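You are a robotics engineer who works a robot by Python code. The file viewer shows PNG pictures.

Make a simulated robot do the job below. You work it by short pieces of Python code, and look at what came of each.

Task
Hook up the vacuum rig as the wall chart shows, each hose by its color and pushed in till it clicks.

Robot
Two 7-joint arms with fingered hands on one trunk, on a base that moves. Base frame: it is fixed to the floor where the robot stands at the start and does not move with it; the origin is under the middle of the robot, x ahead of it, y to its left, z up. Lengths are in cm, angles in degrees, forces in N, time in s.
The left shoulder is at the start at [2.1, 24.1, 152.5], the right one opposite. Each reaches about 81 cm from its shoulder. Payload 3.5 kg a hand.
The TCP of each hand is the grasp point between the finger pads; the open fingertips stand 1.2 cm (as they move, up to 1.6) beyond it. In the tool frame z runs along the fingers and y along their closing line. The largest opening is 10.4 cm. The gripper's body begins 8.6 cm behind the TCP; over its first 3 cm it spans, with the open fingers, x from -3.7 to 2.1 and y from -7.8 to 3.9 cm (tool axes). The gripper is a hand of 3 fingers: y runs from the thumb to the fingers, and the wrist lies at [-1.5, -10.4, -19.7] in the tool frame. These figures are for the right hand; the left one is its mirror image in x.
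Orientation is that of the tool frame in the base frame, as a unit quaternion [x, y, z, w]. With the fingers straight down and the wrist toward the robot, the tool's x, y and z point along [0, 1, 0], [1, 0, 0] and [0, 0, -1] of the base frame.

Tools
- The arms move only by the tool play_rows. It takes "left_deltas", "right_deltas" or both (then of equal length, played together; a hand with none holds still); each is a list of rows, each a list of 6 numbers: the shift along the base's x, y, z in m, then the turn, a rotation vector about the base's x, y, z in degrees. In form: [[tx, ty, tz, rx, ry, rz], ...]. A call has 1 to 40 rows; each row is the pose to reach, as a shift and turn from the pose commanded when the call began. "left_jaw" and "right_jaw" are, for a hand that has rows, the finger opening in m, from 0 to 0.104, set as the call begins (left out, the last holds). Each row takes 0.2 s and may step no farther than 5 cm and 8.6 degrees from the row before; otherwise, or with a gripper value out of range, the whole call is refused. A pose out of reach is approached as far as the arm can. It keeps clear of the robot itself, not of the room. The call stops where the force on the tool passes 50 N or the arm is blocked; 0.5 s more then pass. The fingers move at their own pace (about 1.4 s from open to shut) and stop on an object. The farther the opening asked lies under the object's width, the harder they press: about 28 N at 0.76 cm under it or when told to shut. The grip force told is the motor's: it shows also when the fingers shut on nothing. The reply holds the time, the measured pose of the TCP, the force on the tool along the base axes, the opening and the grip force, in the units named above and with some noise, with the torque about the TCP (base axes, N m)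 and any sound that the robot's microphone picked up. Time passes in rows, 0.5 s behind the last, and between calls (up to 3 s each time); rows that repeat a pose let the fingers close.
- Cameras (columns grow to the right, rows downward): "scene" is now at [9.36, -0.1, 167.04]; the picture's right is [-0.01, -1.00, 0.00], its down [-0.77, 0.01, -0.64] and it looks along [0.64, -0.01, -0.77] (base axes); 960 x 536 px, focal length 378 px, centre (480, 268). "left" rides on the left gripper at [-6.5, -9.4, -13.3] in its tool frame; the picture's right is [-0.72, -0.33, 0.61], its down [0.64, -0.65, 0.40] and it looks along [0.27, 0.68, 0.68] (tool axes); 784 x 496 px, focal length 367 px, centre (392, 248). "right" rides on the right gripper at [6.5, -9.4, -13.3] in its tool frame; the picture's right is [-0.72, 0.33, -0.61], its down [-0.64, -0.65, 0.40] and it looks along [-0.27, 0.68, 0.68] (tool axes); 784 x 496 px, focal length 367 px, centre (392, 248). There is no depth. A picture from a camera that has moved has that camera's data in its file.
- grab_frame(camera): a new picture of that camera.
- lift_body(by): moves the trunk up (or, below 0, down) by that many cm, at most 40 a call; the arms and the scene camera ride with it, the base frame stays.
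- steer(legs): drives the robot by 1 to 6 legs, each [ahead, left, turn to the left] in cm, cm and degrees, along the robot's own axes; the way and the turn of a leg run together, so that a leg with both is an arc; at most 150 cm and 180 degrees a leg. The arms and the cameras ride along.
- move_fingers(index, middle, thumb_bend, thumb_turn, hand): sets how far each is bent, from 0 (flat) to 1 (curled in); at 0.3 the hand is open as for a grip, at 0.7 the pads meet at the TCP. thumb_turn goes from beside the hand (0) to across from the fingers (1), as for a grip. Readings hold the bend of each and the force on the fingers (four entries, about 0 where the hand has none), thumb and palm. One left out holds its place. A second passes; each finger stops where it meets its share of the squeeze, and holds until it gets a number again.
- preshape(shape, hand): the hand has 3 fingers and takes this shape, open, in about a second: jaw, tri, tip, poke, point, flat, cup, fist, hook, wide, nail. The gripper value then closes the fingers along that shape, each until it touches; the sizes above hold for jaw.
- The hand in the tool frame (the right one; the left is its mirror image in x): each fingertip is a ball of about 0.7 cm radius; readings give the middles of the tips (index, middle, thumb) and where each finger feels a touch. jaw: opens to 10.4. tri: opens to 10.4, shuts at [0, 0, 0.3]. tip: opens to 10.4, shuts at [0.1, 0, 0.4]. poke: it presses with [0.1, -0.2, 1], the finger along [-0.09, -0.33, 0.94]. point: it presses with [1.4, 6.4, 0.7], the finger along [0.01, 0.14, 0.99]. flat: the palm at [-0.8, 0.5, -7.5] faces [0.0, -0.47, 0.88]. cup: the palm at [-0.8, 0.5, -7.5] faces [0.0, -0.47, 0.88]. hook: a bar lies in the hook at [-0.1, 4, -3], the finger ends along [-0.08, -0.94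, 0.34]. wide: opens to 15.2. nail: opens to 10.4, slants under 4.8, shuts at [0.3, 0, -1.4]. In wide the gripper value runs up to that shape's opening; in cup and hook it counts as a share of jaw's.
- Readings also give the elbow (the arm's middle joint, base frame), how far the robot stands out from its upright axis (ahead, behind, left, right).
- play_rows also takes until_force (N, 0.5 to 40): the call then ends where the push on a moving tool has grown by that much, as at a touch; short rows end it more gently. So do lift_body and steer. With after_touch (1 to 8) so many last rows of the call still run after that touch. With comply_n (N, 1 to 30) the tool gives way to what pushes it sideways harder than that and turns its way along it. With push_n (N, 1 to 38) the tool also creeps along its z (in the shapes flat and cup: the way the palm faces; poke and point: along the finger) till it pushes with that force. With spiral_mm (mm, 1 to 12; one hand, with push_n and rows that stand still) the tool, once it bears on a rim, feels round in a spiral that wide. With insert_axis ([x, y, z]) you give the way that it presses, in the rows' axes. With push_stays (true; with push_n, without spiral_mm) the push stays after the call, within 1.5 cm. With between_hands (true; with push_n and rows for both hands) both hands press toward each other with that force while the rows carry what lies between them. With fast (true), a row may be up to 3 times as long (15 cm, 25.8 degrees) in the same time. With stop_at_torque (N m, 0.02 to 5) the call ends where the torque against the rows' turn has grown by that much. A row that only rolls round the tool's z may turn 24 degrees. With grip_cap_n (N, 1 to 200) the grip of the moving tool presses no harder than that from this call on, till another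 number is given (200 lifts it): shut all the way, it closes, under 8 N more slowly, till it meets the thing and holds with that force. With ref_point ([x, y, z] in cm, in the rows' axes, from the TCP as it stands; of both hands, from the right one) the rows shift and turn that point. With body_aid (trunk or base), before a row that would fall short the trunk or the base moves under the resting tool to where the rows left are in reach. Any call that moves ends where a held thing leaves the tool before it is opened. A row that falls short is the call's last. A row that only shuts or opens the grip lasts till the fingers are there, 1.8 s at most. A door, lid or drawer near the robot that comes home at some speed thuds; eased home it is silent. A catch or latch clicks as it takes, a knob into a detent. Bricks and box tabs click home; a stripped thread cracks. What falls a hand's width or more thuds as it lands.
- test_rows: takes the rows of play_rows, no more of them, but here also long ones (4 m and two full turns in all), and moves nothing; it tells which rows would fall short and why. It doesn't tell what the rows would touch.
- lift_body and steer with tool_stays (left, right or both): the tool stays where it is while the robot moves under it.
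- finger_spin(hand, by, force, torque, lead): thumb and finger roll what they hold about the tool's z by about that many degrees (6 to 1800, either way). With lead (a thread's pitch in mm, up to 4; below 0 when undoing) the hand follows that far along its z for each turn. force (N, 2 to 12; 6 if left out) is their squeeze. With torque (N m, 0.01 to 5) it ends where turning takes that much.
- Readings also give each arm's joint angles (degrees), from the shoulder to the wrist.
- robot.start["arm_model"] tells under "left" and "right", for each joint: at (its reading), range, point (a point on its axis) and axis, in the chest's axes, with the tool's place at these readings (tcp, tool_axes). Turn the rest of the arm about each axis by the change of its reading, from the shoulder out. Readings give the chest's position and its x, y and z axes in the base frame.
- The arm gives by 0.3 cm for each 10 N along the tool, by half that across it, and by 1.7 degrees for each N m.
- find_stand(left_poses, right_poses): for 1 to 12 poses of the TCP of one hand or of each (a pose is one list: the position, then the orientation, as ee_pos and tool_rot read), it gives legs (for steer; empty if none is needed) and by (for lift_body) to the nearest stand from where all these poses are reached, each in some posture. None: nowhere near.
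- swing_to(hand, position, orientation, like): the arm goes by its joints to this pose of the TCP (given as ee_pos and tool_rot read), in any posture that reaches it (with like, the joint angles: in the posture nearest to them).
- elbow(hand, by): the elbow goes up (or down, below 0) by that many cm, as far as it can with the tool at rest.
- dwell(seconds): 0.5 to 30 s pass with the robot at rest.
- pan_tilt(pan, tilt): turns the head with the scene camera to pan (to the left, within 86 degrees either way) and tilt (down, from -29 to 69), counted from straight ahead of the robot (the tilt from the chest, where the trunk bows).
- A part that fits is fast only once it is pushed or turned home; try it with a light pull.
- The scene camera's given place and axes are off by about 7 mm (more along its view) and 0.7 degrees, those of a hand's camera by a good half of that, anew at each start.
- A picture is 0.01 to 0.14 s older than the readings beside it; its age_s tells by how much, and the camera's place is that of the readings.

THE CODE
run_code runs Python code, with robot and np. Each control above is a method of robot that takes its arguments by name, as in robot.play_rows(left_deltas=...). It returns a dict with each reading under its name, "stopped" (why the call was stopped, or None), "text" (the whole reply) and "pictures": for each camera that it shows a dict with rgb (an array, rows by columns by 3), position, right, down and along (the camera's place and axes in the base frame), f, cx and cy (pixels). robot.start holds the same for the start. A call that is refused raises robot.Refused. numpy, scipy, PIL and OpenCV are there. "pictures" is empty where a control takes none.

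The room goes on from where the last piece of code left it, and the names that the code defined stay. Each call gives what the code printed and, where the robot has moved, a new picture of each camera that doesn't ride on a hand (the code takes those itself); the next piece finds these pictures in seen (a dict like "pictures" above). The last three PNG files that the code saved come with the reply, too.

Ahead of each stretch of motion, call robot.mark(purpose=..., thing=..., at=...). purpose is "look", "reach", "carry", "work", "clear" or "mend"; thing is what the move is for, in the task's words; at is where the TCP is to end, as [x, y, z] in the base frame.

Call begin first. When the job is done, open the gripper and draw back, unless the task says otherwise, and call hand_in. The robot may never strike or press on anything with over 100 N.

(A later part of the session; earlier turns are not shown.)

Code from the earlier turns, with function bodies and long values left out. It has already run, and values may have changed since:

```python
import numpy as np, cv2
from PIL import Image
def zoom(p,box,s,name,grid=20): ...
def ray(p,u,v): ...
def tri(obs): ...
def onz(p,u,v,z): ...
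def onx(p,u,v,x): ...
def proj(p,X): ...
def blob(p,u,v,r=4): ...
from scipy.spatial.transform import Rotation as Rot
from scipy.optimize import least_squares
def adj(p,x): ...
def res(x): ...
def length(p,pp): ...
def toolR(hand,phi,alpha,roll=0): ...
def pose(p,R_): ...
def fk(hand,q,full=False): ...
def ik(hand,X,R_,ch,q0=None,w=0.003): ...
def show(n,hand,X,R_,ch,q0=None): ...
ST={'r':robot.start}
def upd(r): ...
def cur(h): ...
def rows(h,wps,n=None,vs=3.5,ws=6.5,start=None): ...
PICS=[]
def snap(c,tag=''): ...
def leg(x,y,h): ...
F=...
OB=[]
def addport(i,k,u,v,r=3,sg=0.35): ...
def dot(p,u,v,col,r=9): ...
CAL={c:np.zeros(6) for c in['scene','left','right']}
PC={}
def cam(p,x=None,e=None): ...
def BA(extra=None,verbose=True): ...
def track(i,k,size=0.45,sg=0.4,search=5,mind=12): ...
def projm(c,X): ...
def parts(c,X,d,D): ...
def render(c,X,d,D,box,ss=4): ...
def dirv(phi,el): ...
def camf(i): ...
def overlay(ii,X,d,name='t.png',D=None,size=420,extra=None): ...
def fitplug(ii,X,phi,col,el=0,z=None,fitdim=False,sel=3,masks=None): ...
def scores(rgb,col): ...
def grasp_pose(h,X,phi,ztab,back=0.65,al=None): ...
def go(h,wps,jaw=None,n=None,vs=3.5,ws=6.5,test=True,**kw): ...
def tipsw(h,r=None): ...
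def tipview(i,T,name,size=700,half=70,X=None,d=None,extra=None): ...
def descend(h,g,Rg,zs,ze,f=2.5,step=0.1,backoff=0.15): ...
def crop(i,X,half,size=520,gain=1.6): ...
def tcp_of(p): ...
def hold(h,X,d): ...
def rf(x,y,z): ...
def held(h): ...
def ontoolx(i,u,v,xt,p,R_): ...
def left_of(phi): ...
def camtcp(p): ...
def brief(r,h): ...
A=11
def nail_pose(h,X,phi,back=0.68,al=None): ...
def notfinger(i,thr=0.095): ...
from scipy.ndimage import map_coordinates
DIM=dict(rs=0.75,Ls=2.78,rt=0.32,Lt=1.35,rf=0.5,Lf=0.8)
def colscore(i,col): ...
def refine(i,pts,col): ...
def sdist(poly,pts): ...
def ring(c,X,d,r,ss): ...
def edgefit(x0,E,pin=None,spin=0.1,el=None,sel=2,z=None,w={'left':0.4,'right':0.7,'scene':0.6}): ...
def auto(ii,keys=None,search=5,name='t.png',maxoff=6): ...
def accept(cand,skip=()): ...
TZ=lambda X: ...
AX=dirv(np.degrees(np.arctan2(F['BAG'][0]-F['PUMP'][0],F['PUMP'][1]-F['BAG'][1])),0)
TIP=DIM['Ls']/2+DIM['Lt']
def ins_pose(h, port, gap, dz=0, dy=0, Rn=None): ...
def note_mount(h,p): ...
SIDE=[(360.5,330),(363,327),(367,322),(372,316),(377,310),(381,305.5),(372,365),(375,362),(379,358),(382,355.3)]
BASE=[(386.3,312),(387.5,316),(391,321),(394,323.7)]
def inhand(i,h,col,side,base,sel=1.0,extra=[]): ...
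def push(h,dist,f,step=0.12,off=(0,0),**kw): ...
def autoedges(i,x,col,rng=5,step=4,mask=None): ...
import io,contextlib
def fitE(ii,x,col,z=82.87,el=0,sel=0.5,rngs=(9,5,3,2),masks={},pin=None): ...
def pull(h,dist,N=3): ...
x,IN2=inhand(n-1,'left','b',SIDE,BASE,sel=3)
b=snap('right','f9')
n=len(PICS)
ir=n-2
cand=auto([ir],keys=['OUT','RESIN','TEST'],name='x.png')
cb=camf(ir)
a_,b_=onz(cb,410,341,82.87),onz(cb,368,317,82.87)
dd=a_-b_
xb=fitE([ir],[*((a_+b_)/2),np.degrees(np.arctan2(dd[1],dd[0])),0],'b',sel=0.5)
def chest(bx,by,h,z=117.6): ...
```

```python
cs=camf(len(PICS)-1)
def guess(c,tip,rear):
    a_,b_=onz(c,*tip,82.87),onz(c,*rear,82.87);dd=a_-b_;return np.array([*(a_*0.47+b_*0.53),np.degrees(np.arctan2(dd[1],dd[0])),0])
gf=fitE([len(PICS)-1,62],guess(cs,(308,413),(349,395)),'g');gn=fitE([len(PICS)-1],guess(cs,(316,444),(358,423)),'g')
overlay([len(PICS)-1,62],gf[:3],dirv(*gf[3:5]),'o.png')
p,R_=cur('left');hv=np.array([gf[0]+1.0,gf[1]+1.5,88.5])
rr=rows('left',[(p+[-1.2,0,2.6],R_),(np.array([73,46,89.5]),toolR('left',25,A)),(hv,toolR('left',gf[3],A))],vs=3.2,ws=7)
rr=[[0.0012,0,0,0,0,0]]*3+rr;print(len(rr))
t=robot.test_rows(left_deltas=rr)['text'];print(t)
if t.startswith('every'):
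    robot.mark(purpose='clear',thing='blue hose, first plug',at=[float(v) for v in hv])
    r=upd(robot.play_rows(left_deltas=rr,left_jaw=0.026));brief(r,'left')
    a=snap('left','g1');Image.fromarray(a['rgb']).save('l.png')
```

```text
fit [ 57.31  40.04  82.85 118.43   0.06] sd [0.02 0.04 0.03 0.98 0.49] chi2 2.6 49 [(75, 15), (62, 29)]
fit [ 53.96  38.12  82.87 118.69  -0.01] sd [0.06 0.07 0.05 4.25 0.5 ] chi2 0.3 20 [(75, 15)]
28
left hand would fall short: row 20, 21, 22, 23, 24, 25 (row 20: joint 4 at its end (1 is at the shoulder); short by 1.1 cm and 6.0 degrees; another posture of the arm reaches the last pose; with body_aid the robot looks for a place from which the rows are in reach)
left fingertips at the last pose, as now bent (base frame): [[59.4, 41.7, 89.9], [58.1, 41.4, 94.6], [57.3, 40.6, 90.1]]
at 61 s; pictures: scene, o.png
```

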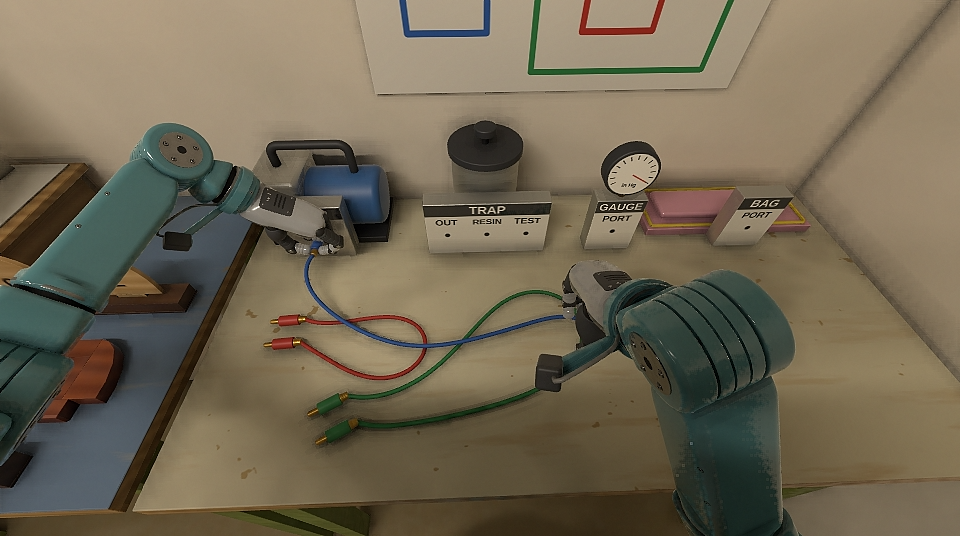

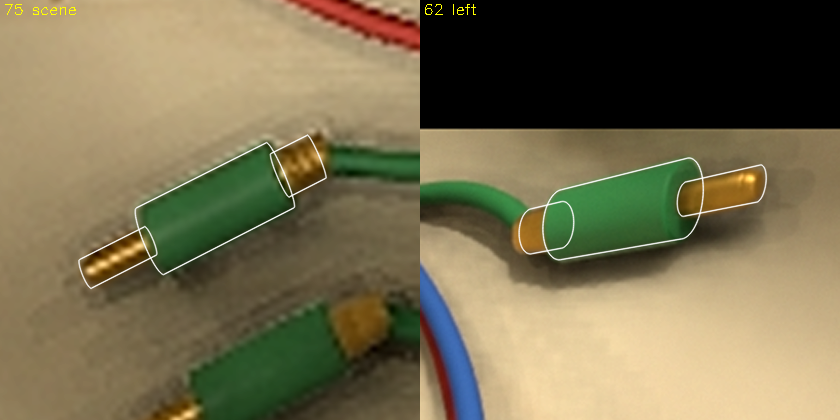

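```python
gG,RG=nail_pose('left',gf[:3],gf[3],back=0.85);gN,RN=nail_pose('left',gn[:3],gn[3],back=0.85)
for hv,ph in[(np.array([62,39.5,88.]),112),(np.array([63,40,88.]),105),(np.array([60,39.5,87.]),118)]:
    wp=[(p+[-1.2,0,2.6],R_),(np.array([74,43,89.0]),toolR('left',35,A)),(hv,toolR('left',ph,A))]
    rr=rows('left',wp,vs=3.2,ws=7);print(hv,len(rr),robot.test_rows(left_deltas=rr)['text'].split('\n')[0])
    rr=rows('left',wp+[(gG+[0,0,3],RG),(gG,RG),(gN+[0,0,3],RN),(gN,RN)],vs=5,ws=9,n=38);print('   ',robot.test_rows(left_deltas=rr)['text'].split('\n')[0])
```

```text
[62.  39.5 88. ] 23 every row is in reach
    every row is in reach
[63. 40. 88.] 22 every row is in reach
    every row is in reach
[60.  39.5 87. ] 25 every row is in reach
    every row is in reach
at 61 s; pictures: scene
```

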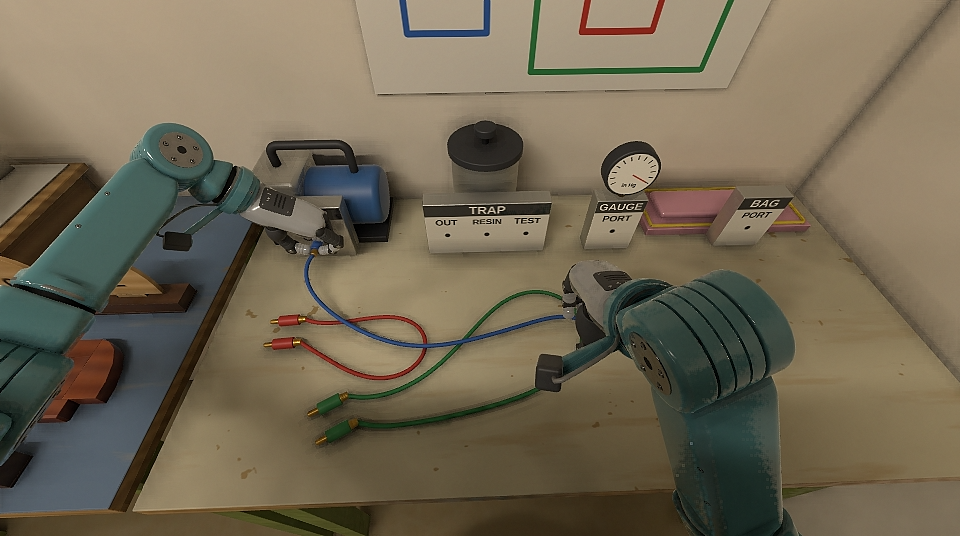

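```python
hv=np.array([62,39.5,88.]);rr=rows('left',[(p+[-1.2,0,2.6],R_),(np.array([74,43,89.0]),toolR('left',35,A)),(hv,toolR('left',112,A))],vs=3.2,ws=7)
rr=[[0.0012,0,0,0,0,0]]*3+rr
robot.mark(purpose='clear',thing='blue hose, first plug',at=[float(v) for v in hv])
r=upd(robot.play_rows(left_deltas=rr,left_jaw=0.026));brief(r,'left')
a=snap('left','g1');Image.fromarray(a['rgb']).save('l.png')
```

```text
t 66.8 stopped None
   left ee_pos [61.97, 39.68, 88.07]
   left tool_rot [0.554, 0.827, 0.053, -0.078]
   left ft_force [0.1, 0.1, 0.0]
   left moment [0.0, -0.03, -0.01]
   left grip_width 2.6
   left grasp_force 0.2
   left finger forces [0.0, 0.0, 0.0, 0.1, 0.1, 0.0]
   left fingertips [[-0.2, 1.95, -1.4], [0.91, -0.42, -4.78], [-0.28, -2.06, -1.48]]
   left joint angles [81.7, 36.7, -95.8, 134.5, 40.5, -115.0, 111.9]
   left elbow [54.74, 61.51, 109.65]
   robot x, y, heading: [22.51, 22.38, -0.6]
   chest position: [27.93, 21.89, 117.77]
at 67 s; pictures: scene, l.png
```

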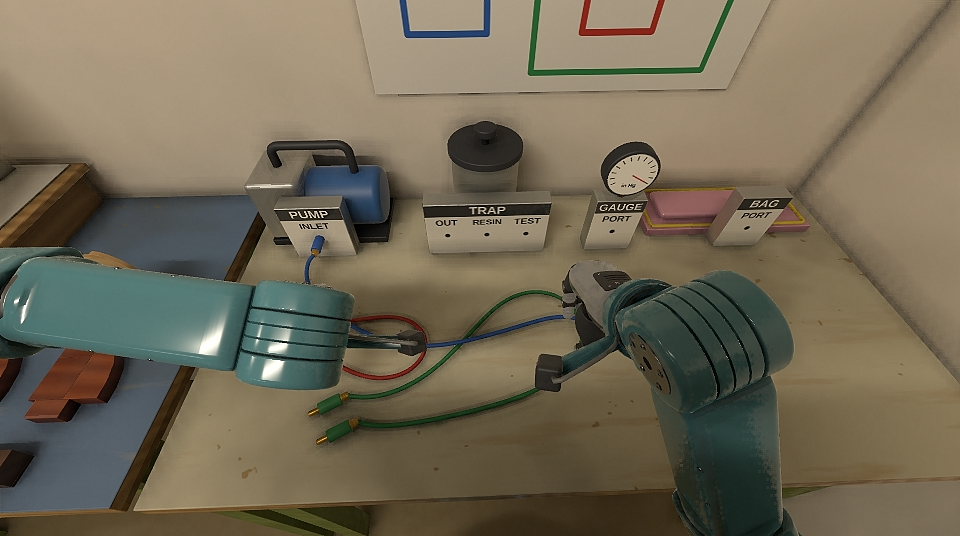

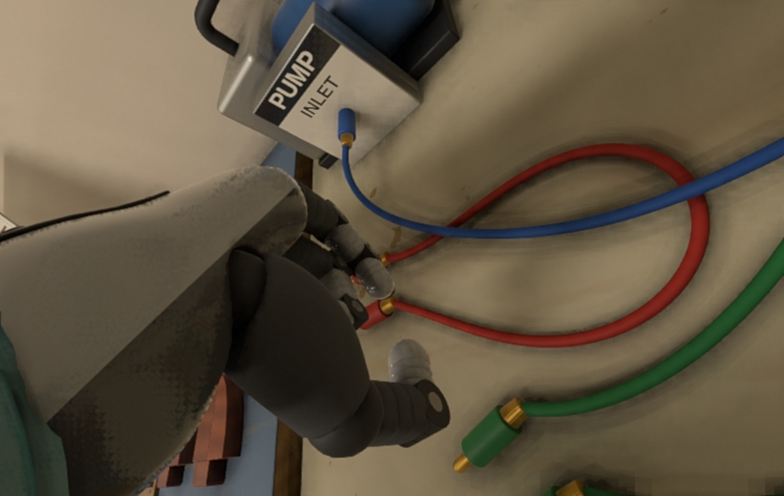

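```python
PIN=np.array([-0.28,-0.05,-1.42]);A=12
g,Rg=nail_pose('right',xb[:3],xb[3],back=0.8);print(g)
robot.mark(purpose='reach',thing='blue hose, second plug',at=[float(v) for v in g])
r=upd(robot.preshape(shape='nail',hand='right'))
r=go('right',[(g+[-0.6,0.4,4.0],Rg)],jaw=0.026,n=8)
b=snap('right','h1');a=snap('left','h1');c=snap('scene','h1');n=len(PICS)
Image.fromarray(b['rgb']).save('r.png')
overlay([n-3,n-1],xb[:3],dirv(*xb[3:5]),'o.png',size=700)
```

```text
[69.22  3.76 81.7 ]
t 70.7 stopped None
   right ee_pos [68.77, 4.25, 85.79]
   right tool_rot [0.629, 0.77, -0.066, 0.083]
   right ft_force [0.0, 1.2, -0.3]
   right moment [0.01, -0.01, 0.0]
   right grip_width 2.59
   right grasp_force 0.1
   right finger forces [0.0, 0.0, 0.0, 0.0, 0.0, 0.1]
   right fingertips [[0.23, 1.99, -1.37], [-0.92, -0.4, -4.79], [0.16, -2.03, -1.48]]
   right joint angles [24.0, 17.4, -27.6, 126.1, 1.5, -98.6, 15.3]
   right elbow [39.9, -9.99, 89.94]
   robot x, y, heading: [22.51, 22.38, -0.6]
   chest position: [27.97, 21.88, 117.75]
at 71 s; pictures: scene, r.png, o.png
```

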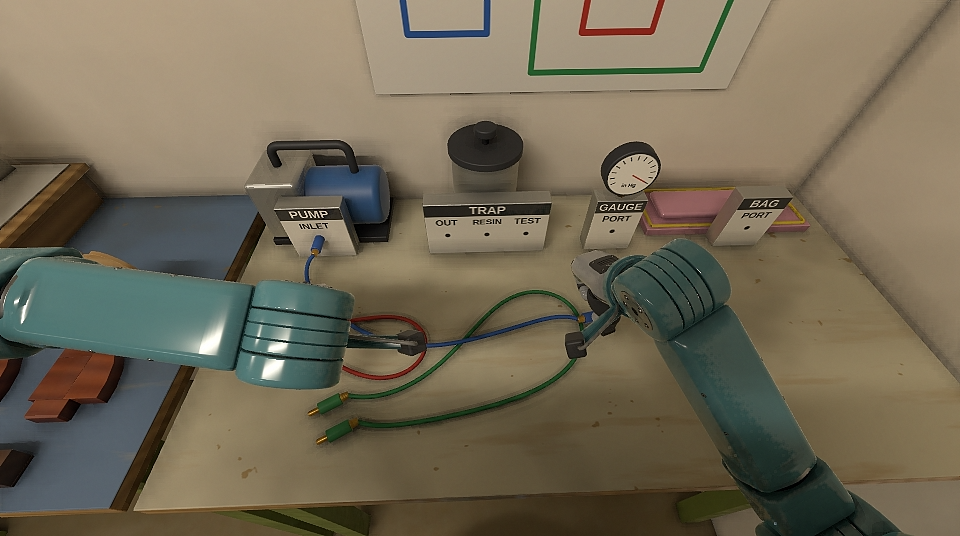

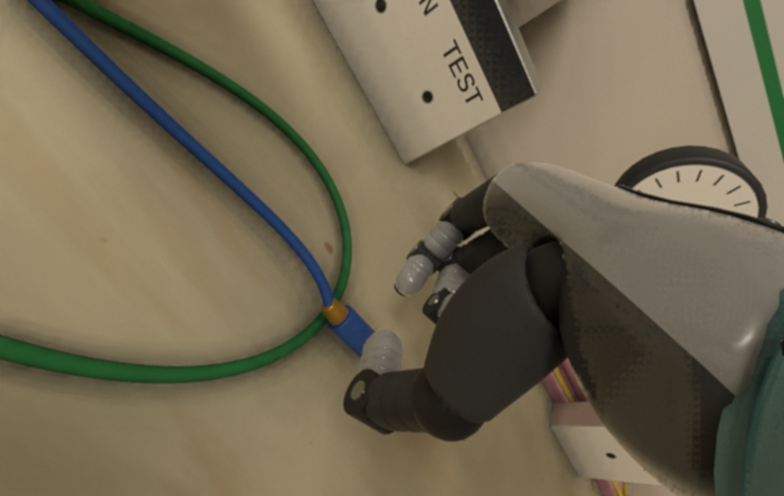

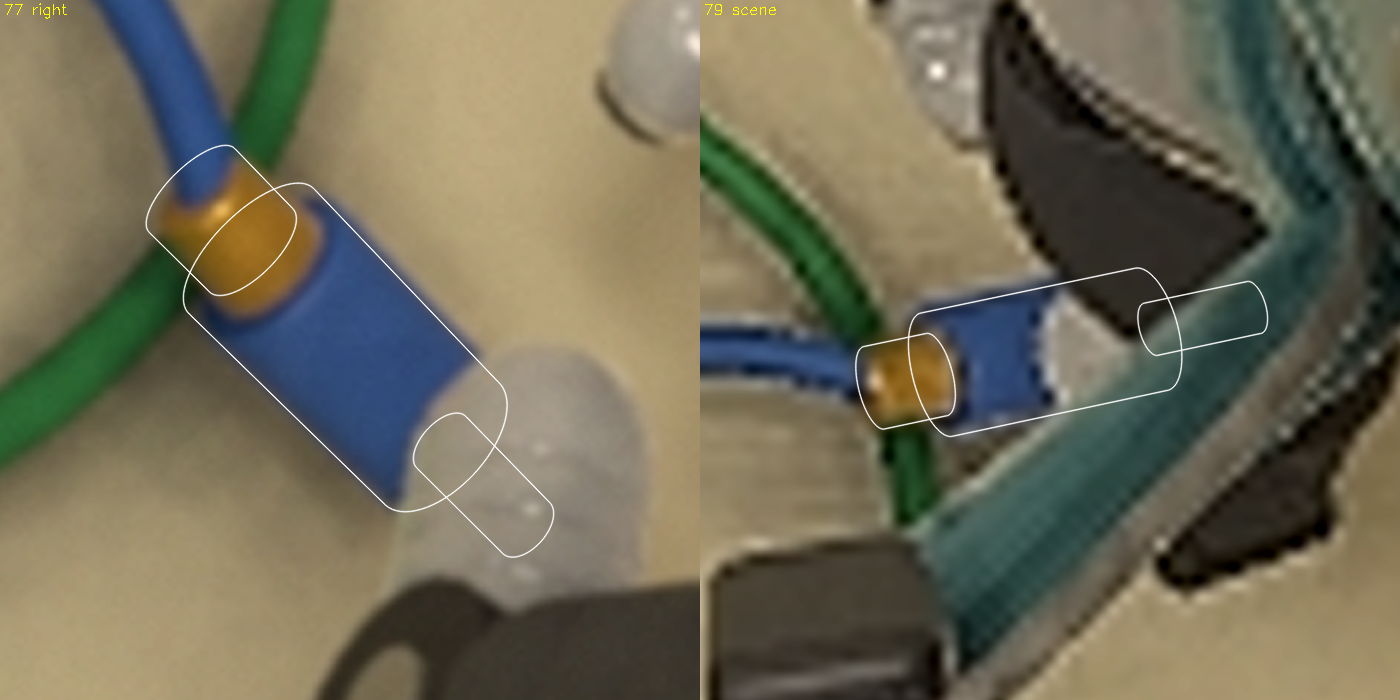

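```python
def baseedges(i,x,col,rng=5):
    c=camf(i);h=DIM['Ls']/2;X,d=x[:3],dirv(*x[3:5])
    if (X-c['position'])@d<=0: return np.zeros((0,2))
    P_=ring(c,X,d,DIM['rf'],[-h]);m=P_.mean(0);ax=proj(c,X)-m;ax/=np.linalg.norm(ax);pe=np.array([-ax[1],ax[0]]);w=(P_-m)@pe
    sel=((P_-m)@ax>0)&(np.abs(w)<0.8*np.abs(w).max());pts=P_[sel][::3];s=colscore(i,col);out=[]
    for p_ in pts:
        t=np.arange(-rng-1.5,rng+1.51,0.1);pr=map_coordinates(s,[p_[1]+t*ax[1],p_[0]+t*ax[0]],order=1);g=pr[20:]-pr[:-20];k=g.argmax()+10
        lo,hi=pr[max(k-20,0)],pr[min(k+20,len(t)-1)]
        if hi-lo<22 or abs(t[k])>rng: continue
        w_=slice(max(k-15,0),k+15);kk=w_.start+np.argmin(np.abs(pr[w_]-(lo+hi)/2));out.append(p_+t[kk]*ax)
    return np.array(out).reshape(-1,2)
LASTE=[]
def fitE(ii,x,col,z=82.87,el=0,sel=0.5,rngs=(7,4,3,2),masks={},pin=None,sides=False):
    x=np.array(x,float);h=DIM['Ls']/2
    for k,rng in enumerate(rngs):
        E=[]
        for i in ii:
            c=camf(i);rg=rng if PICS[i]['cam']!='scene' else min(rng,3);X,d=x[:3],dirv(*x[3:5])
            pts=autoedges(i,x,col,rg,mask=masks.get(i),step=3)
            if len(pts) and sides:
                a0,a1=proj(c,X-d*h),proj(c,X+d*h);tt=(pts-a0)@(a1-a0)/((a1-a0)@(a1-a0));pts=pts[(tt>0.05)&(tt<0.85)]
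            if len(pts)>=4:
                if k>0:
                    sd=sdist(ring(c,X,d,DIM['rs'],[-h,h]),pts);pts=pts[np.abs(sd)<(3.0,1.6,1.1)[min(k-1,2)]]
                if len(pts): E.append((i,'sleeve',pts))
            pts=baseedges(i,x,col,rg)
            if len(pts)>=3:
                if k>0: pts=pts[np.abs(sdist(ring(c,X,d,DIM['rf'],[-h,-h-0.5]),pts))<(3.0,1.8,1.3)[min(k-1,2)]]
                if len(pts): E.append((i,'base',pts))
        with contextlib.redirect_stdout(io.StringIO()) as f_: x=edgefit(x,E,el=el,sel=sel,z=z,pin=pin)
    LASTE[:]=E
    print(f_.getvalue().strip(),[(e[0],e[1],len(e[2])) for e in E]);return x
def overlay(ii,X,d,name='t.png',D=None,size=520,extra=None):
    tiles=[]
    for i in ii:
        c=camf(i);pp=parts(c,X,d,D or DIM);al=np.vstack([p for _,p in pp]);m=al.mean(0);h=max(18,np.ptp(al,axis=0).max()*0.85);s=size/(2*h)
        M=np.array([[s,0,size/2-s*m[0]],[0,s,size/2-s*m[1]]]);w=cv2.warpAffine(PICS[i]['rgb'],M,(size,size),flags=cv2.INTER_CUBIC)
        w=np.clip(w*1.35,0,255).astype(np.uint8)
        for _,p in pp: cv2.polylines(w,[np.round(cv2.convexHull((p*s+M[:,2]).astype(np.float32))*16).astype(np.int32)],True,(255,255,255),1,cv2.LINE_AA,4)
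        for E in(extra or []): cv2.drawMarker(w,tuple(int(v) for v in np.round(proj(c,E)*s+M[:,2])),(0,255,255),0,11,1)
        for j,_,pts in LASTE:
            if j==i:
                for q in pts: cv2.circle(w,tuple(int(v) for v in np.round(np.array(q)*s+M[:,2])),2,(255,255,0),-1)
        cv2.putText(w,f"{i} {PICS[i]['cam']}",(3,14),0,0.5,(255,255,0),1);tiles.append(w)
    n=min(3,len(tiles))
    while len(tiles)%n: tiles.append(np.zeros_like(tiles[0]))
    Image.fromarray(np.vstack([np.hstack(tiles[j:j+n]) for j in range(0,len(tiles),n)])).save(name)
cand=auto([77,79],keys=['OUT','RESIN','TEST','GAUGE','BAG','s1'],name='x.png')
x0=xb.copy();x0[:3]+=0.2*dirv(x0[3],0)
xb2=fitE([74,77,79],x0,'b',z=None,el=-3,sel=4,masks={77:notfinger(77),79:notfinger(79)})
overlay([74,77,79],xb2[:3],dirv(*xb2[3:5]),'o.png')
```

```text
77 right TEST [427.1  96.5] (57.3, array([0.8, 3.2]), 9)
77 right BAG [610.4 455.3] (38.1, array([3.6, 2.6]), 7)
77 right s1 [330.8 247.9] (9.0, array([1.9, 4.1]), 7)
79 scene OUT [447.3 235. ] (57.5, array([ 0.3, -0.1]), 5)
79 scene RESIN [486.5 234. ] (55.0, array([ 0.2, -0.1]), 5)
79 scene TEST [525.4 233. ] (55.3, array([ 0.1, -0.1]), 5)
79 scene GAUGE [611.6 230.9] (51.5, array([ 0.1, -0. ]), 5)
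79 scene BAG [746.5 227.3] (45.7, array([ 0., -0.]), 5)
79 scene s1 [565.  301.1] (12.3, array([ 5.2, -4. ]), 4)
fit [ 69.02   3.61  83.17 -73.2   -7.26] sd [0.18 0.13 0.22 1.61 2.02] chi2 17.9 75 [(74, 'sleeve', 27), (74, 'base', 4), (77, 'sleeve', 27), (77, 'base', 5), (79, 'base', 8)]
at 71 s; pictures: x.png, o.png
```

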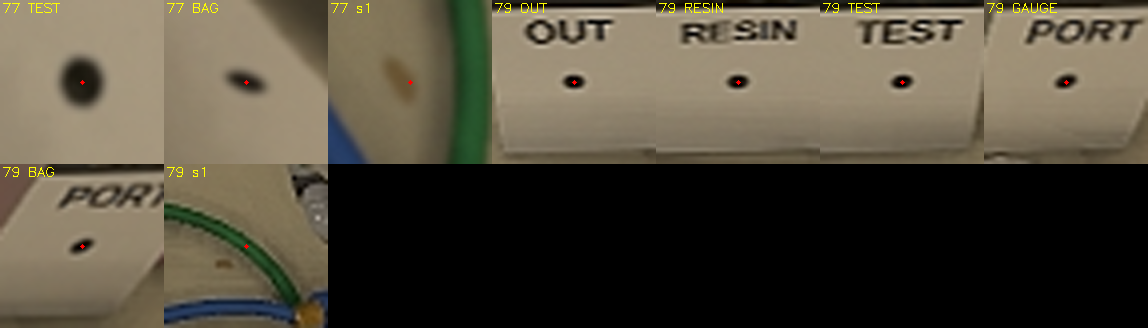

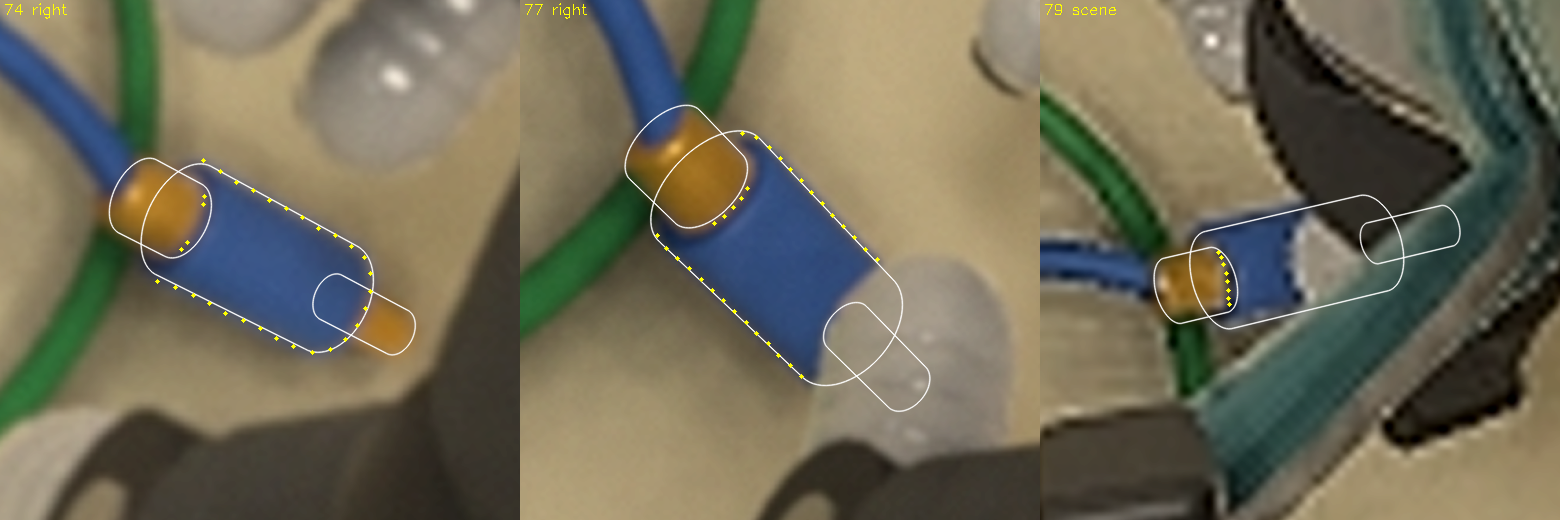

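```python
accept(cand,skip=[(77,'s1'),(79,'s1')]);OB.append((77,'s1',328.6,247.4,0.7))
import inspect
def BA(extra=None,verbose=True):
    ks=[k for k in F if sum(o[1]==k for o in OB)>=1];ims=sorted({o[0] for o in OB});cs=['scene','left','right']
    x0=np.concatenate([CAL[c] for c in cs]+[np.array(F[k],float) for k in ks]+[PC.get(i,np.zeros(6)) for i in ims])
    sg={'scene':[.45,.45,.8,.45,.45,.45],'left':[.28,.28,.45,.27,.27,.27],'right':[.28,.28,.45,.27,.27,.27]}
    n=18+3*len(ks);F0=x0[18:n].copy();by={i:[o for o in OB if o[0]==i] for i in ims}
    def f(x):
        r=[x[6*j:6*j+6]/sg[c] for j,c in enumerate(cs)]+[(x[18:n]-F0)/10]
        X={k:x[18+3*j:21+3*j] for j,k in enumerate(ks)}
        for j,i in enumerate(ims):
            e=x[n+6*j:n+6*j+6];r.append(e/[.07,.07,.07,.1,.1,.1]);c=cs.index(PICS[i]['cam']);cm=cam(PICS[i],x[6*c:6*c+6],e)
            o=by[i];r.append(((projm(cm,np.array([X[q[1]] for q in o]))-np.array([q[2:4] for q in o]))/np.array([[q[4]] for q in o])).ravel())
        pz=np.array([X[k][2] for k in['OUT','RESIN','TEST','GAUGE','BAG','PUMP']]);r.append((pz-pz.mean())/0.05)
        px=np.array([X[k][0] for k in['OUT','RESIN','TEST']]);r.append(np.array([(px[0]+px[2]-2*px[1])/0.02]))
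        tz=np.array([X[k][2] for k in ks if k[0]=='s']);r.append((tz-tz.mean())/0.03)
        if extra: r.append(np.atleast_1d(extra(X)))
        return np.concatenate(r)
    s=least_squares(f,x0,loss='soft_l1',f_scale=2.0,max_nfev=15);x=s.x
    cov=np.linalg.inv(s.jac.T@s.jac);sd=np.sqrt(np.diag(cov))
    for j,c in enumerate(cs): CAL[c]=x[6*j:6*j+6]
    for j,k in enumerate(ks): F[k]=x[18+3*j:21+3*j]
    for j,i in enumerate(ims): PC[i]=x[n+6*j:n+6*j+6]
    if verbose:
        print('cost',round(s.cost,1),'nobs',len(OB))
        for j,c in enumerate(cs): print(c,CAL[c],sd[6*j:6*j+6])
        for j,k in enumerate(ks):
            if k[0]!='d':print(k,F[k],sd[18+3*j:21+3*j])
        for i,k,u,v,s_ in OB:
            e=proj(cam(PICS[i],None,PC[i]),F[k])-[u,v]
            if np.abs(e).max()>2.5*s_: print('  big',i,k,e)
c2=auto([64,66],keys=['OUT','RESIN','TEST'],name='x.png');accept(c2)
BA(extra=TZ);print(PC[77],PC[74])
xb2=fitE([74,77,79],xb2,'b',z=83.0,el=-5,sel=3,masks={77:notfinger(77),79:notfinger(79)})
overlay([74,77,79],xb2[:3],dirv(*xb2[3:5]),'o.png')
cb=camf(77);print('green hose',[onz(cb,u,v,82.4) for u,v in[(347,250),(345,275),(338,296),(318,326),(295,345),(270,358)]])
```

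```text
64 left OUT [284.4 166.9] (19.6, array([-0.7,  1.1]), 8)
64 left RESIN [276.5 134.8] (17.5, array([-0.6,  1.1]), 7)
64 left TEST [270.3 109.7] (12.7, array([-0.5,  1.1]), 6)
66 left OUT [290.3 156.1] (23.1, array([1.4, 0.2]), 8)
66 left RESIN [281.5 124.8] (17.7, array([1.2, 0.3]), 7)
cost 28.6 nobs 108
scene [ 0.45 -0.03  0.82  0.09  0.37  0.35] [0.12 0.17 0.11 0.12 0.08 0.08]
left [-0.2  -0.3   0.04  0.23 -0.34  0.13] [0.13 0.14 0.11 0.13 0.12 0.08]
right [ 0.15 -0.15 -0.16 -0.06  0.12 -0.02] [0.11 0.12 0.1  0.11 0.1  0.08]
OUT [83.49 25.3  86.58] [0.1  0.12 0.1 ]
RESIN [83.52 18.79 86.58] [0.1  0.11 0.1 ]
TEST [83.55 12.28 86.57] [0.1  0.11 0.1 ]
GAUGE [83.6  -2.2  86.59] [0.1  0.11 0.1 ]
BAG [ 83.69 -25.17  86.64] [0.11 0.11 0.1 ]
PUMP [83.39 46.28 86.6 ] [0.12 0.12 0.11]
s1 [71.99  7.74 82.12] [0.11 0.11 0.07]
s2 [ 75.87 -25.65  82.11] [0.12 0.11 0.06]
  big 1 s1 [0.34 1.28]
[-0.02 -0.1   0.    0.11 -0.12  0.14] [-0.    0.01  0.01 -0.01  0.   -0.01]
fit [ 69.33   3.56  83.01 -76.3   -4.69] sd [0.05 0.05 0.05 1.55 1.8 ] chi2 7.0 75 [(74, 'sleeve', 22), (74, 'base', 7), (77, 'sleeve', 27), (77, 'base', 7), (79, 'base', 7)]
green hose [array([72.8 ,  6.98, 82.4 ]), array([71.57,  5.99, 82.4 ]), array([70.29,  5.44, 82.4 ]), array([68.12,  5.14, 82.4 ]), array([66.48,  5.38, 82.4 ]), array([65.14,  5.85, 82.4 ])]
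at 71 s; pictures: x.png, o.png
```

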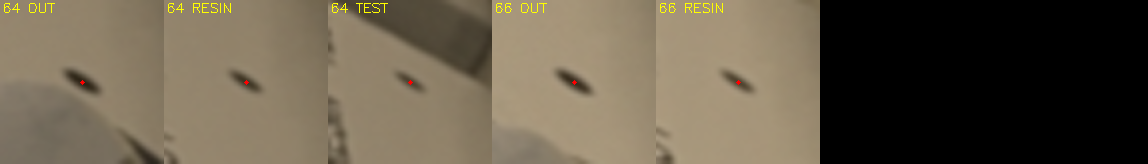

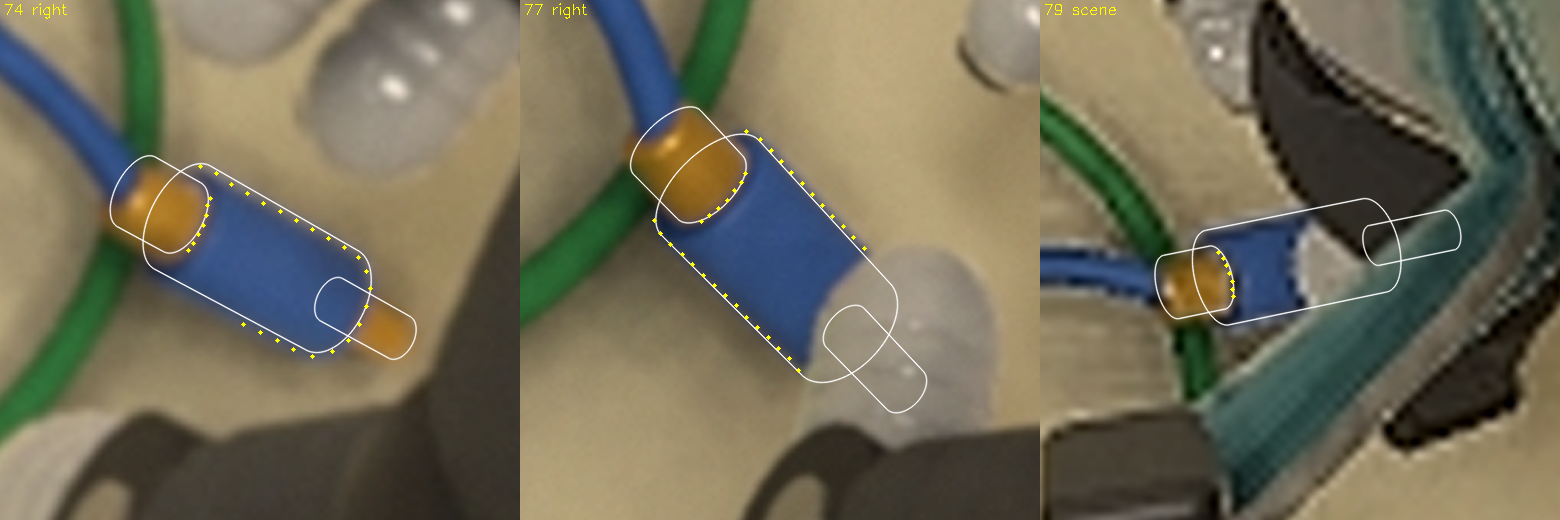

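```python
A=10
g,Rg=nail_pose('right',xb2[:3],xb2[3],back=0.65);g[2]=81.58;print(g)
def lower(h,g,Rg,f=3,jaw=None):
    p0,R0=cur(h);w=np.degrees((Rg*R0.inv()).as_rotvec());dz=g[2]-p0[2];N=max(4,int(np.ceil(-dz/0.6))+1);rr=[]
    for k in range(1,N+1):
        u=k/N;uu=min(1,u*2);s=1-(1-u)**1.5;rr.append([float(v) for v in[(g[0]-p0[0])*uu/100,(g[1]-p0[1])*uu/100,dz*s/100,*(w*uu)]])
    kw={h+'_deltas':rr}
    if jaw is not None: kw[h+'_jaw']=jaw
    r=upd(robot.play_rows(**kw,until_force=f));brief(r,h);return r
r=lower('right',g,Rg)
b=snap('right','h2');c=snap('scene','h2');n=len(PICS);T=tipsw('right')[[0,2]];X,d=xb2[:3],dirv(*xb2[3:5])
Image.fromarray(np.hstack([tipview(n-2,T,None,half=80,X=X,d=d,size=700),tipview(n-1,T,None,half=35,X=X,d=d,size=700)])).save('t.png')
```

```text
[69.35  3.69 81.58]
t 73.1 stopped None
   right ee_pos [69.28, 3.76, 81.43]
   right tool_rot [0.617, 0.782, -0.056, 0.067]
   right ft_force [0.4, 0.4, 0.2]
   right moment [0.01, 0.01, 0.0]
   right grip_width 2.64
   right grasp_force 0.0
   right finger forces [0.0, 0.0, 0.1, 0.1, 0.0, 0.2]
   right fingertips [[0.23, 1.99, -1.37], [-0.87, -0.43, -4.78], [0.25, -2.08, -1.53]]
   right joint angles [19.7, 19.3, -25.9, 120.7, 4.4, -88.1, 14.3]
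   right elbow [37.6, -10.85, 89.53]
   robot x, y, heading: [22.51, 22.38, -0.6]
   chest position: [27.97, 21.89, 117.75]
at 73 s; pictures: scene, t.png
```

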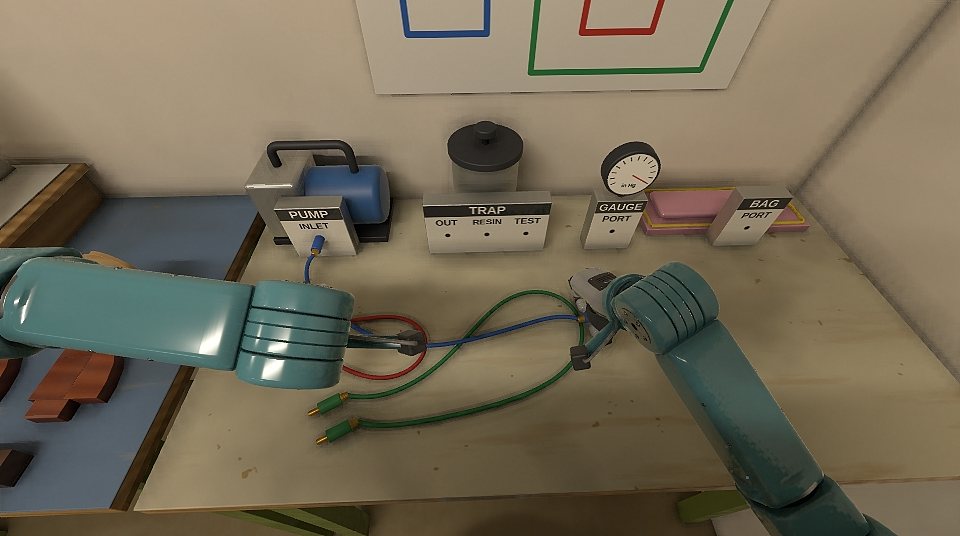

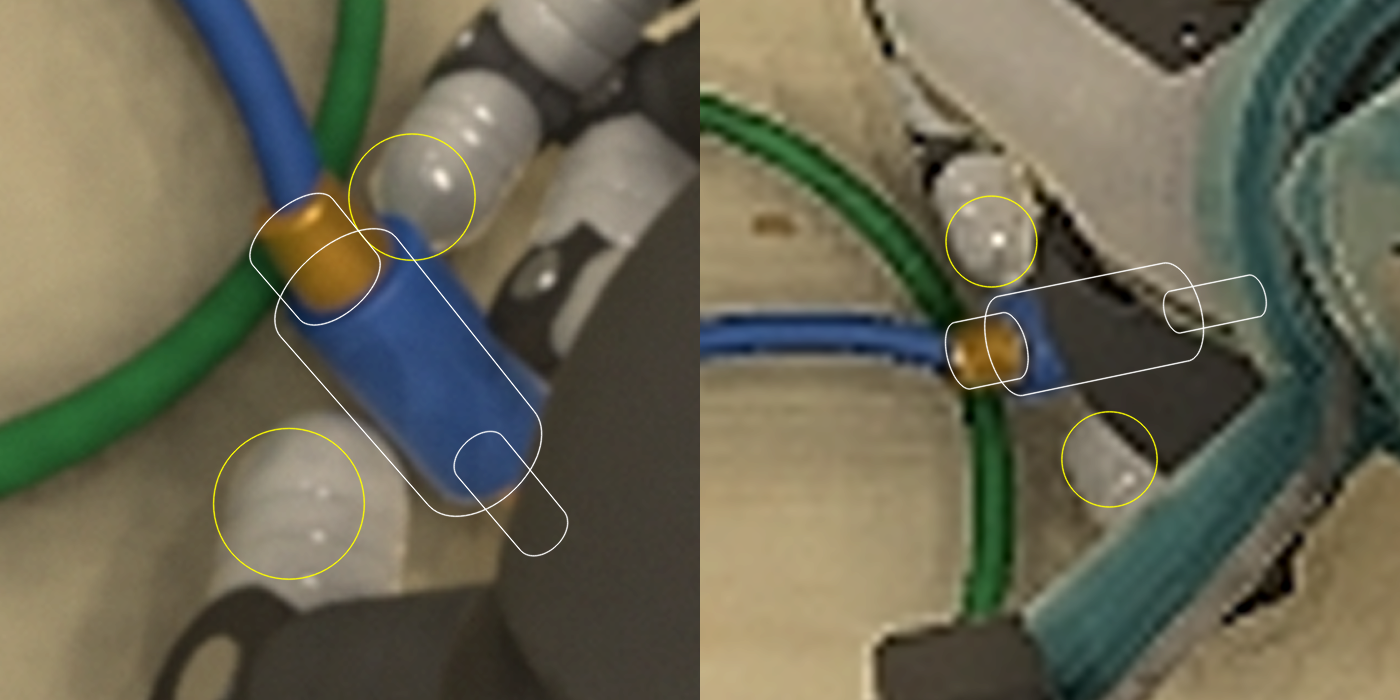

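```python
r=upd(robot.play_rows(right_deltas=[[0,0,0.001,0,0,0]]*3,right_jaw=0.0,grip_cap_n=5));brief(r,'right')
if r['right_grip_width']>0.8 and min(r['right_finger forces'][0],r['right_finger forces'][4])>1:
    b=snap('right','h3');i0=len(PICS)-1;p0=cur('right')
    robot.mark(purpose='carry',thing='blue hose, second plug, to the trap OUT port',at=[81.5,25.3,85.2])
    r=upd(robot.play_rows(right_deltas=[[0,0,z/100,0,0,0] for z in(0.4,1.1,1.9,2.7,3.5)]));brief(r,'right')
    b=snap('right','h4');c=snap('scene','h4');n=len(PICS);p=cur('right')[0]+[0,0,1.4]
    Image.fromarray(np.hstack([crop(i0,p0[0]+[0,0,1.4],60,600),crop(n-2,p,60,600),crop(n-1,p,30,600)])).save('t.png')
```

```text
t 74.2 stopped None
   right ee_pos [69.25, 3.79, 81.59]
   right tool_rot [0.617, 0.782, -0.056, 0.067]
   right ft_force [-1.1, 1.1, -0.3]
   right moment [0.0, 0.02, -0.04]
   right grip_width 1.3
   right grasp_force 5.3
   right finger forces [1.3, 0.0, 0.0, 0.0, 1.5, 0.0]
   right fingertips [[0.3, 1.21, -1.39], [-0.86, -0.42, -4.75], [0.19, -1.57, -1.44]]
   right touch [[0.35, 0.69, -1.42], None, [0.17, -0.89, -1.49]]
   right joint angles [19.9, 19.2, -25.8, 120.9, 4.5, -88.3, 14.3]
   right elbow [37.73, -10.71, 89.47]
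   robot x, y, heading: [22.51, 22.38, -0.6]
   chest position: [27.98, 21.89, 117.75]
t 75.7 stopped None
   right ee_pos [69.22, 3.72, 85.06]
   right tool_rot [0.617, 0.782, -0.056, 0.067]
   right ft_force [-0.2, 0.2, 0.2]
   right moment [-0.02, 0.01, -0.01]
   right grip_width 1.06
   right grasp_force 5.2
   right finger forces [5.0, 0.0, 0.1, 0.1, 5.0, 0.0]
   right fingertips [[0.3, 1.23, -1.22], [-0.92, -0.43, -5.62], [0.31, -1.38, -1.48]]
   right touch [[0.36, 0.66, -1.43], None, [0.34, -0.92, -1.5]]
   right joint angles [23.5, 18.7, -24.7, 124.5, 6.5, -95.4, 13.5]
   right elbow [39.47, -10.55, 90.31]
   robot x, y, heading: [22.51, 22.38, -0.6]
   chest position: [27.97, 21.89, 117.75]
at 76 s; pictures: scene, t.png
```

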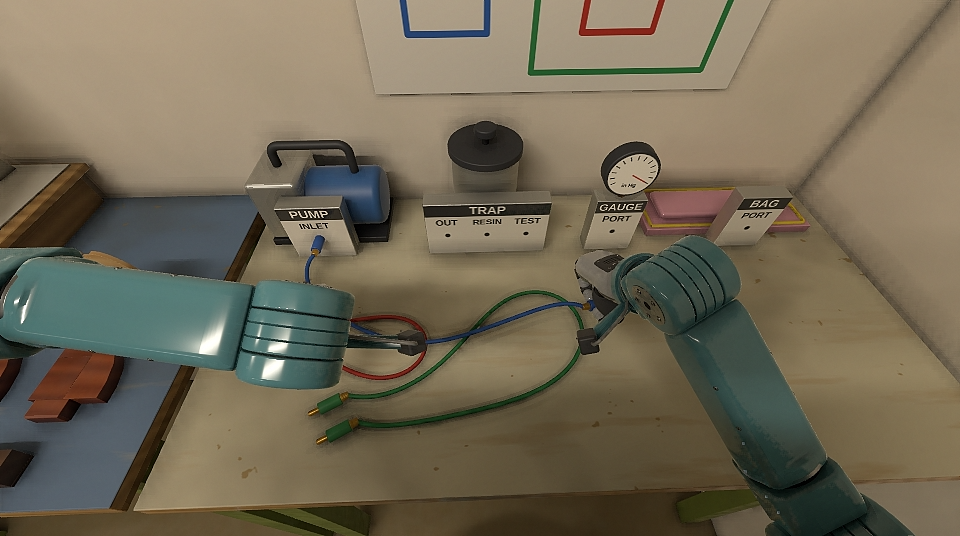

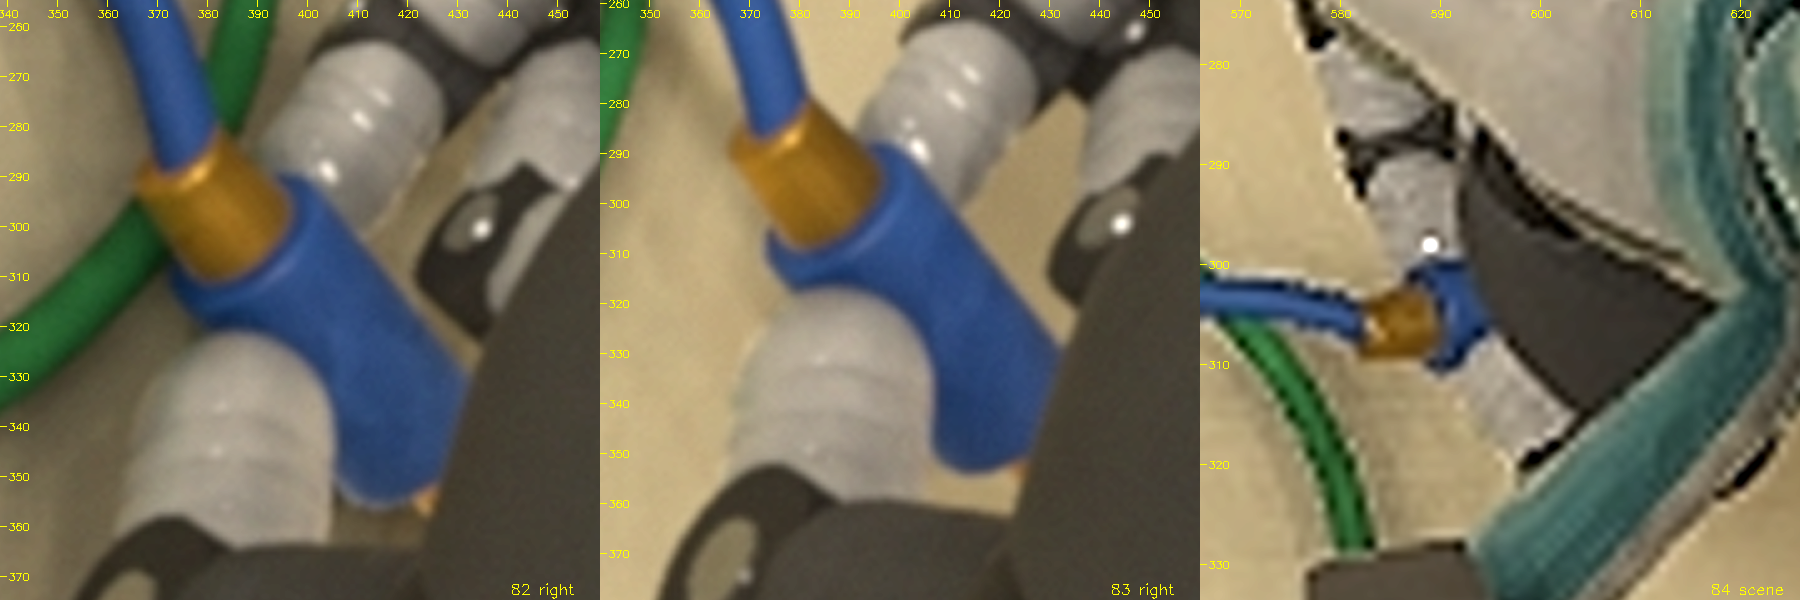

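```python
def inhand(i,h,col,x0=None,el=None,sel=1.5,ii=None,show=True):
    p,R_=cur(h);t=[q for q in ST['r'][h+'_touch'] if q is not None];pin=p+R_.apply(np.mean(t,0))
    if x0 is None:
        X,d=held(h);x0=np.array([*X,np.degrees(np.arctan2(d[1],d[0])),np.degrees(np.arcsin(d[2]/np.linalg.norm(d)))])
    x=fitE([i],x0,col,z=None,el=x0[4] if el is None else el,sel=sel,masks={i:notfinger(i)},pin=pin,sides=True)
    if show: overlay([i],x[:3],dirv(*x[3:5]),'o.png',size=700)
    v=x[:3]-pin;d=dirv(*x[3:5]);print('pin off axis (tool)',R_.inv().apply(v-(v@d)*d),'pin behind middle %.2f'%(v@d))
    return x,hold(h,x[:3],d)
def notfinger(i,thr=0.085):
    w=cv2.GaussianBlur(PICS[i]['rgb'].astype(np.float32),(0,0),0.8);s=w.sum(2)+25
    sat=(w.max(2)-w.min(2))/s
    m=(sat<thr).astype(np.uint8);m=cv2.morphologyEx(m,cv2.MORPH_OPEN,np.ones((5,5),np.uint8))
    if PICS[i]['cam']!='scene':  # the index finger lies behind the plug: its edges there are true ones
        m[:312]=0
    return 1.0-cv2.dilate(m,np.ones((3,3),np.uint8))
x0=xb2.copy();x0[:3]+=[0,0,3.5]
x,IN=inhand(83,'right','b',x0=x0,sel=3);print(IN)
g,Rg=ins_pose('right','OUT',0.7);print(g,Rg.as_euler('xyz',degrees=True))
mid=np.array([75.0,17.0,86.0]);Rm=Rot.from_euler('z',-10,degrees=True)*Rg
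print(robot.test_rows(right_deltas=rows('right',[(mid,Rm),(g,Rg),(g+[2.6,0,0],Rg)]))['text'])
```

```text
fit [ 69.3    3.6   86.55 -75.89  -4.61] sd [0.09 0.09 0.08 3.46 2.95] chi2 5.6 25 [(83, 'sleeve', 11), (83, 'base', 7)]
pin off axis (tool) [-0.04  0.16 -0.16] pin behind middle 0.73
(array([-0.39,  0.04, -1.44]), array([-0.97,  0.01,  0.25]))
[80.04 25.24 85.09] [179.96  14.63 179.57]
every row is in reach
right fingertips at the last pose, as now bent (base frame): [[82.1, 26.3, 86.3], [82.2, 24.7, 90.7], [82.0, 23.7, 86.5]]
at 76 s; pictures: scene, o.png
```

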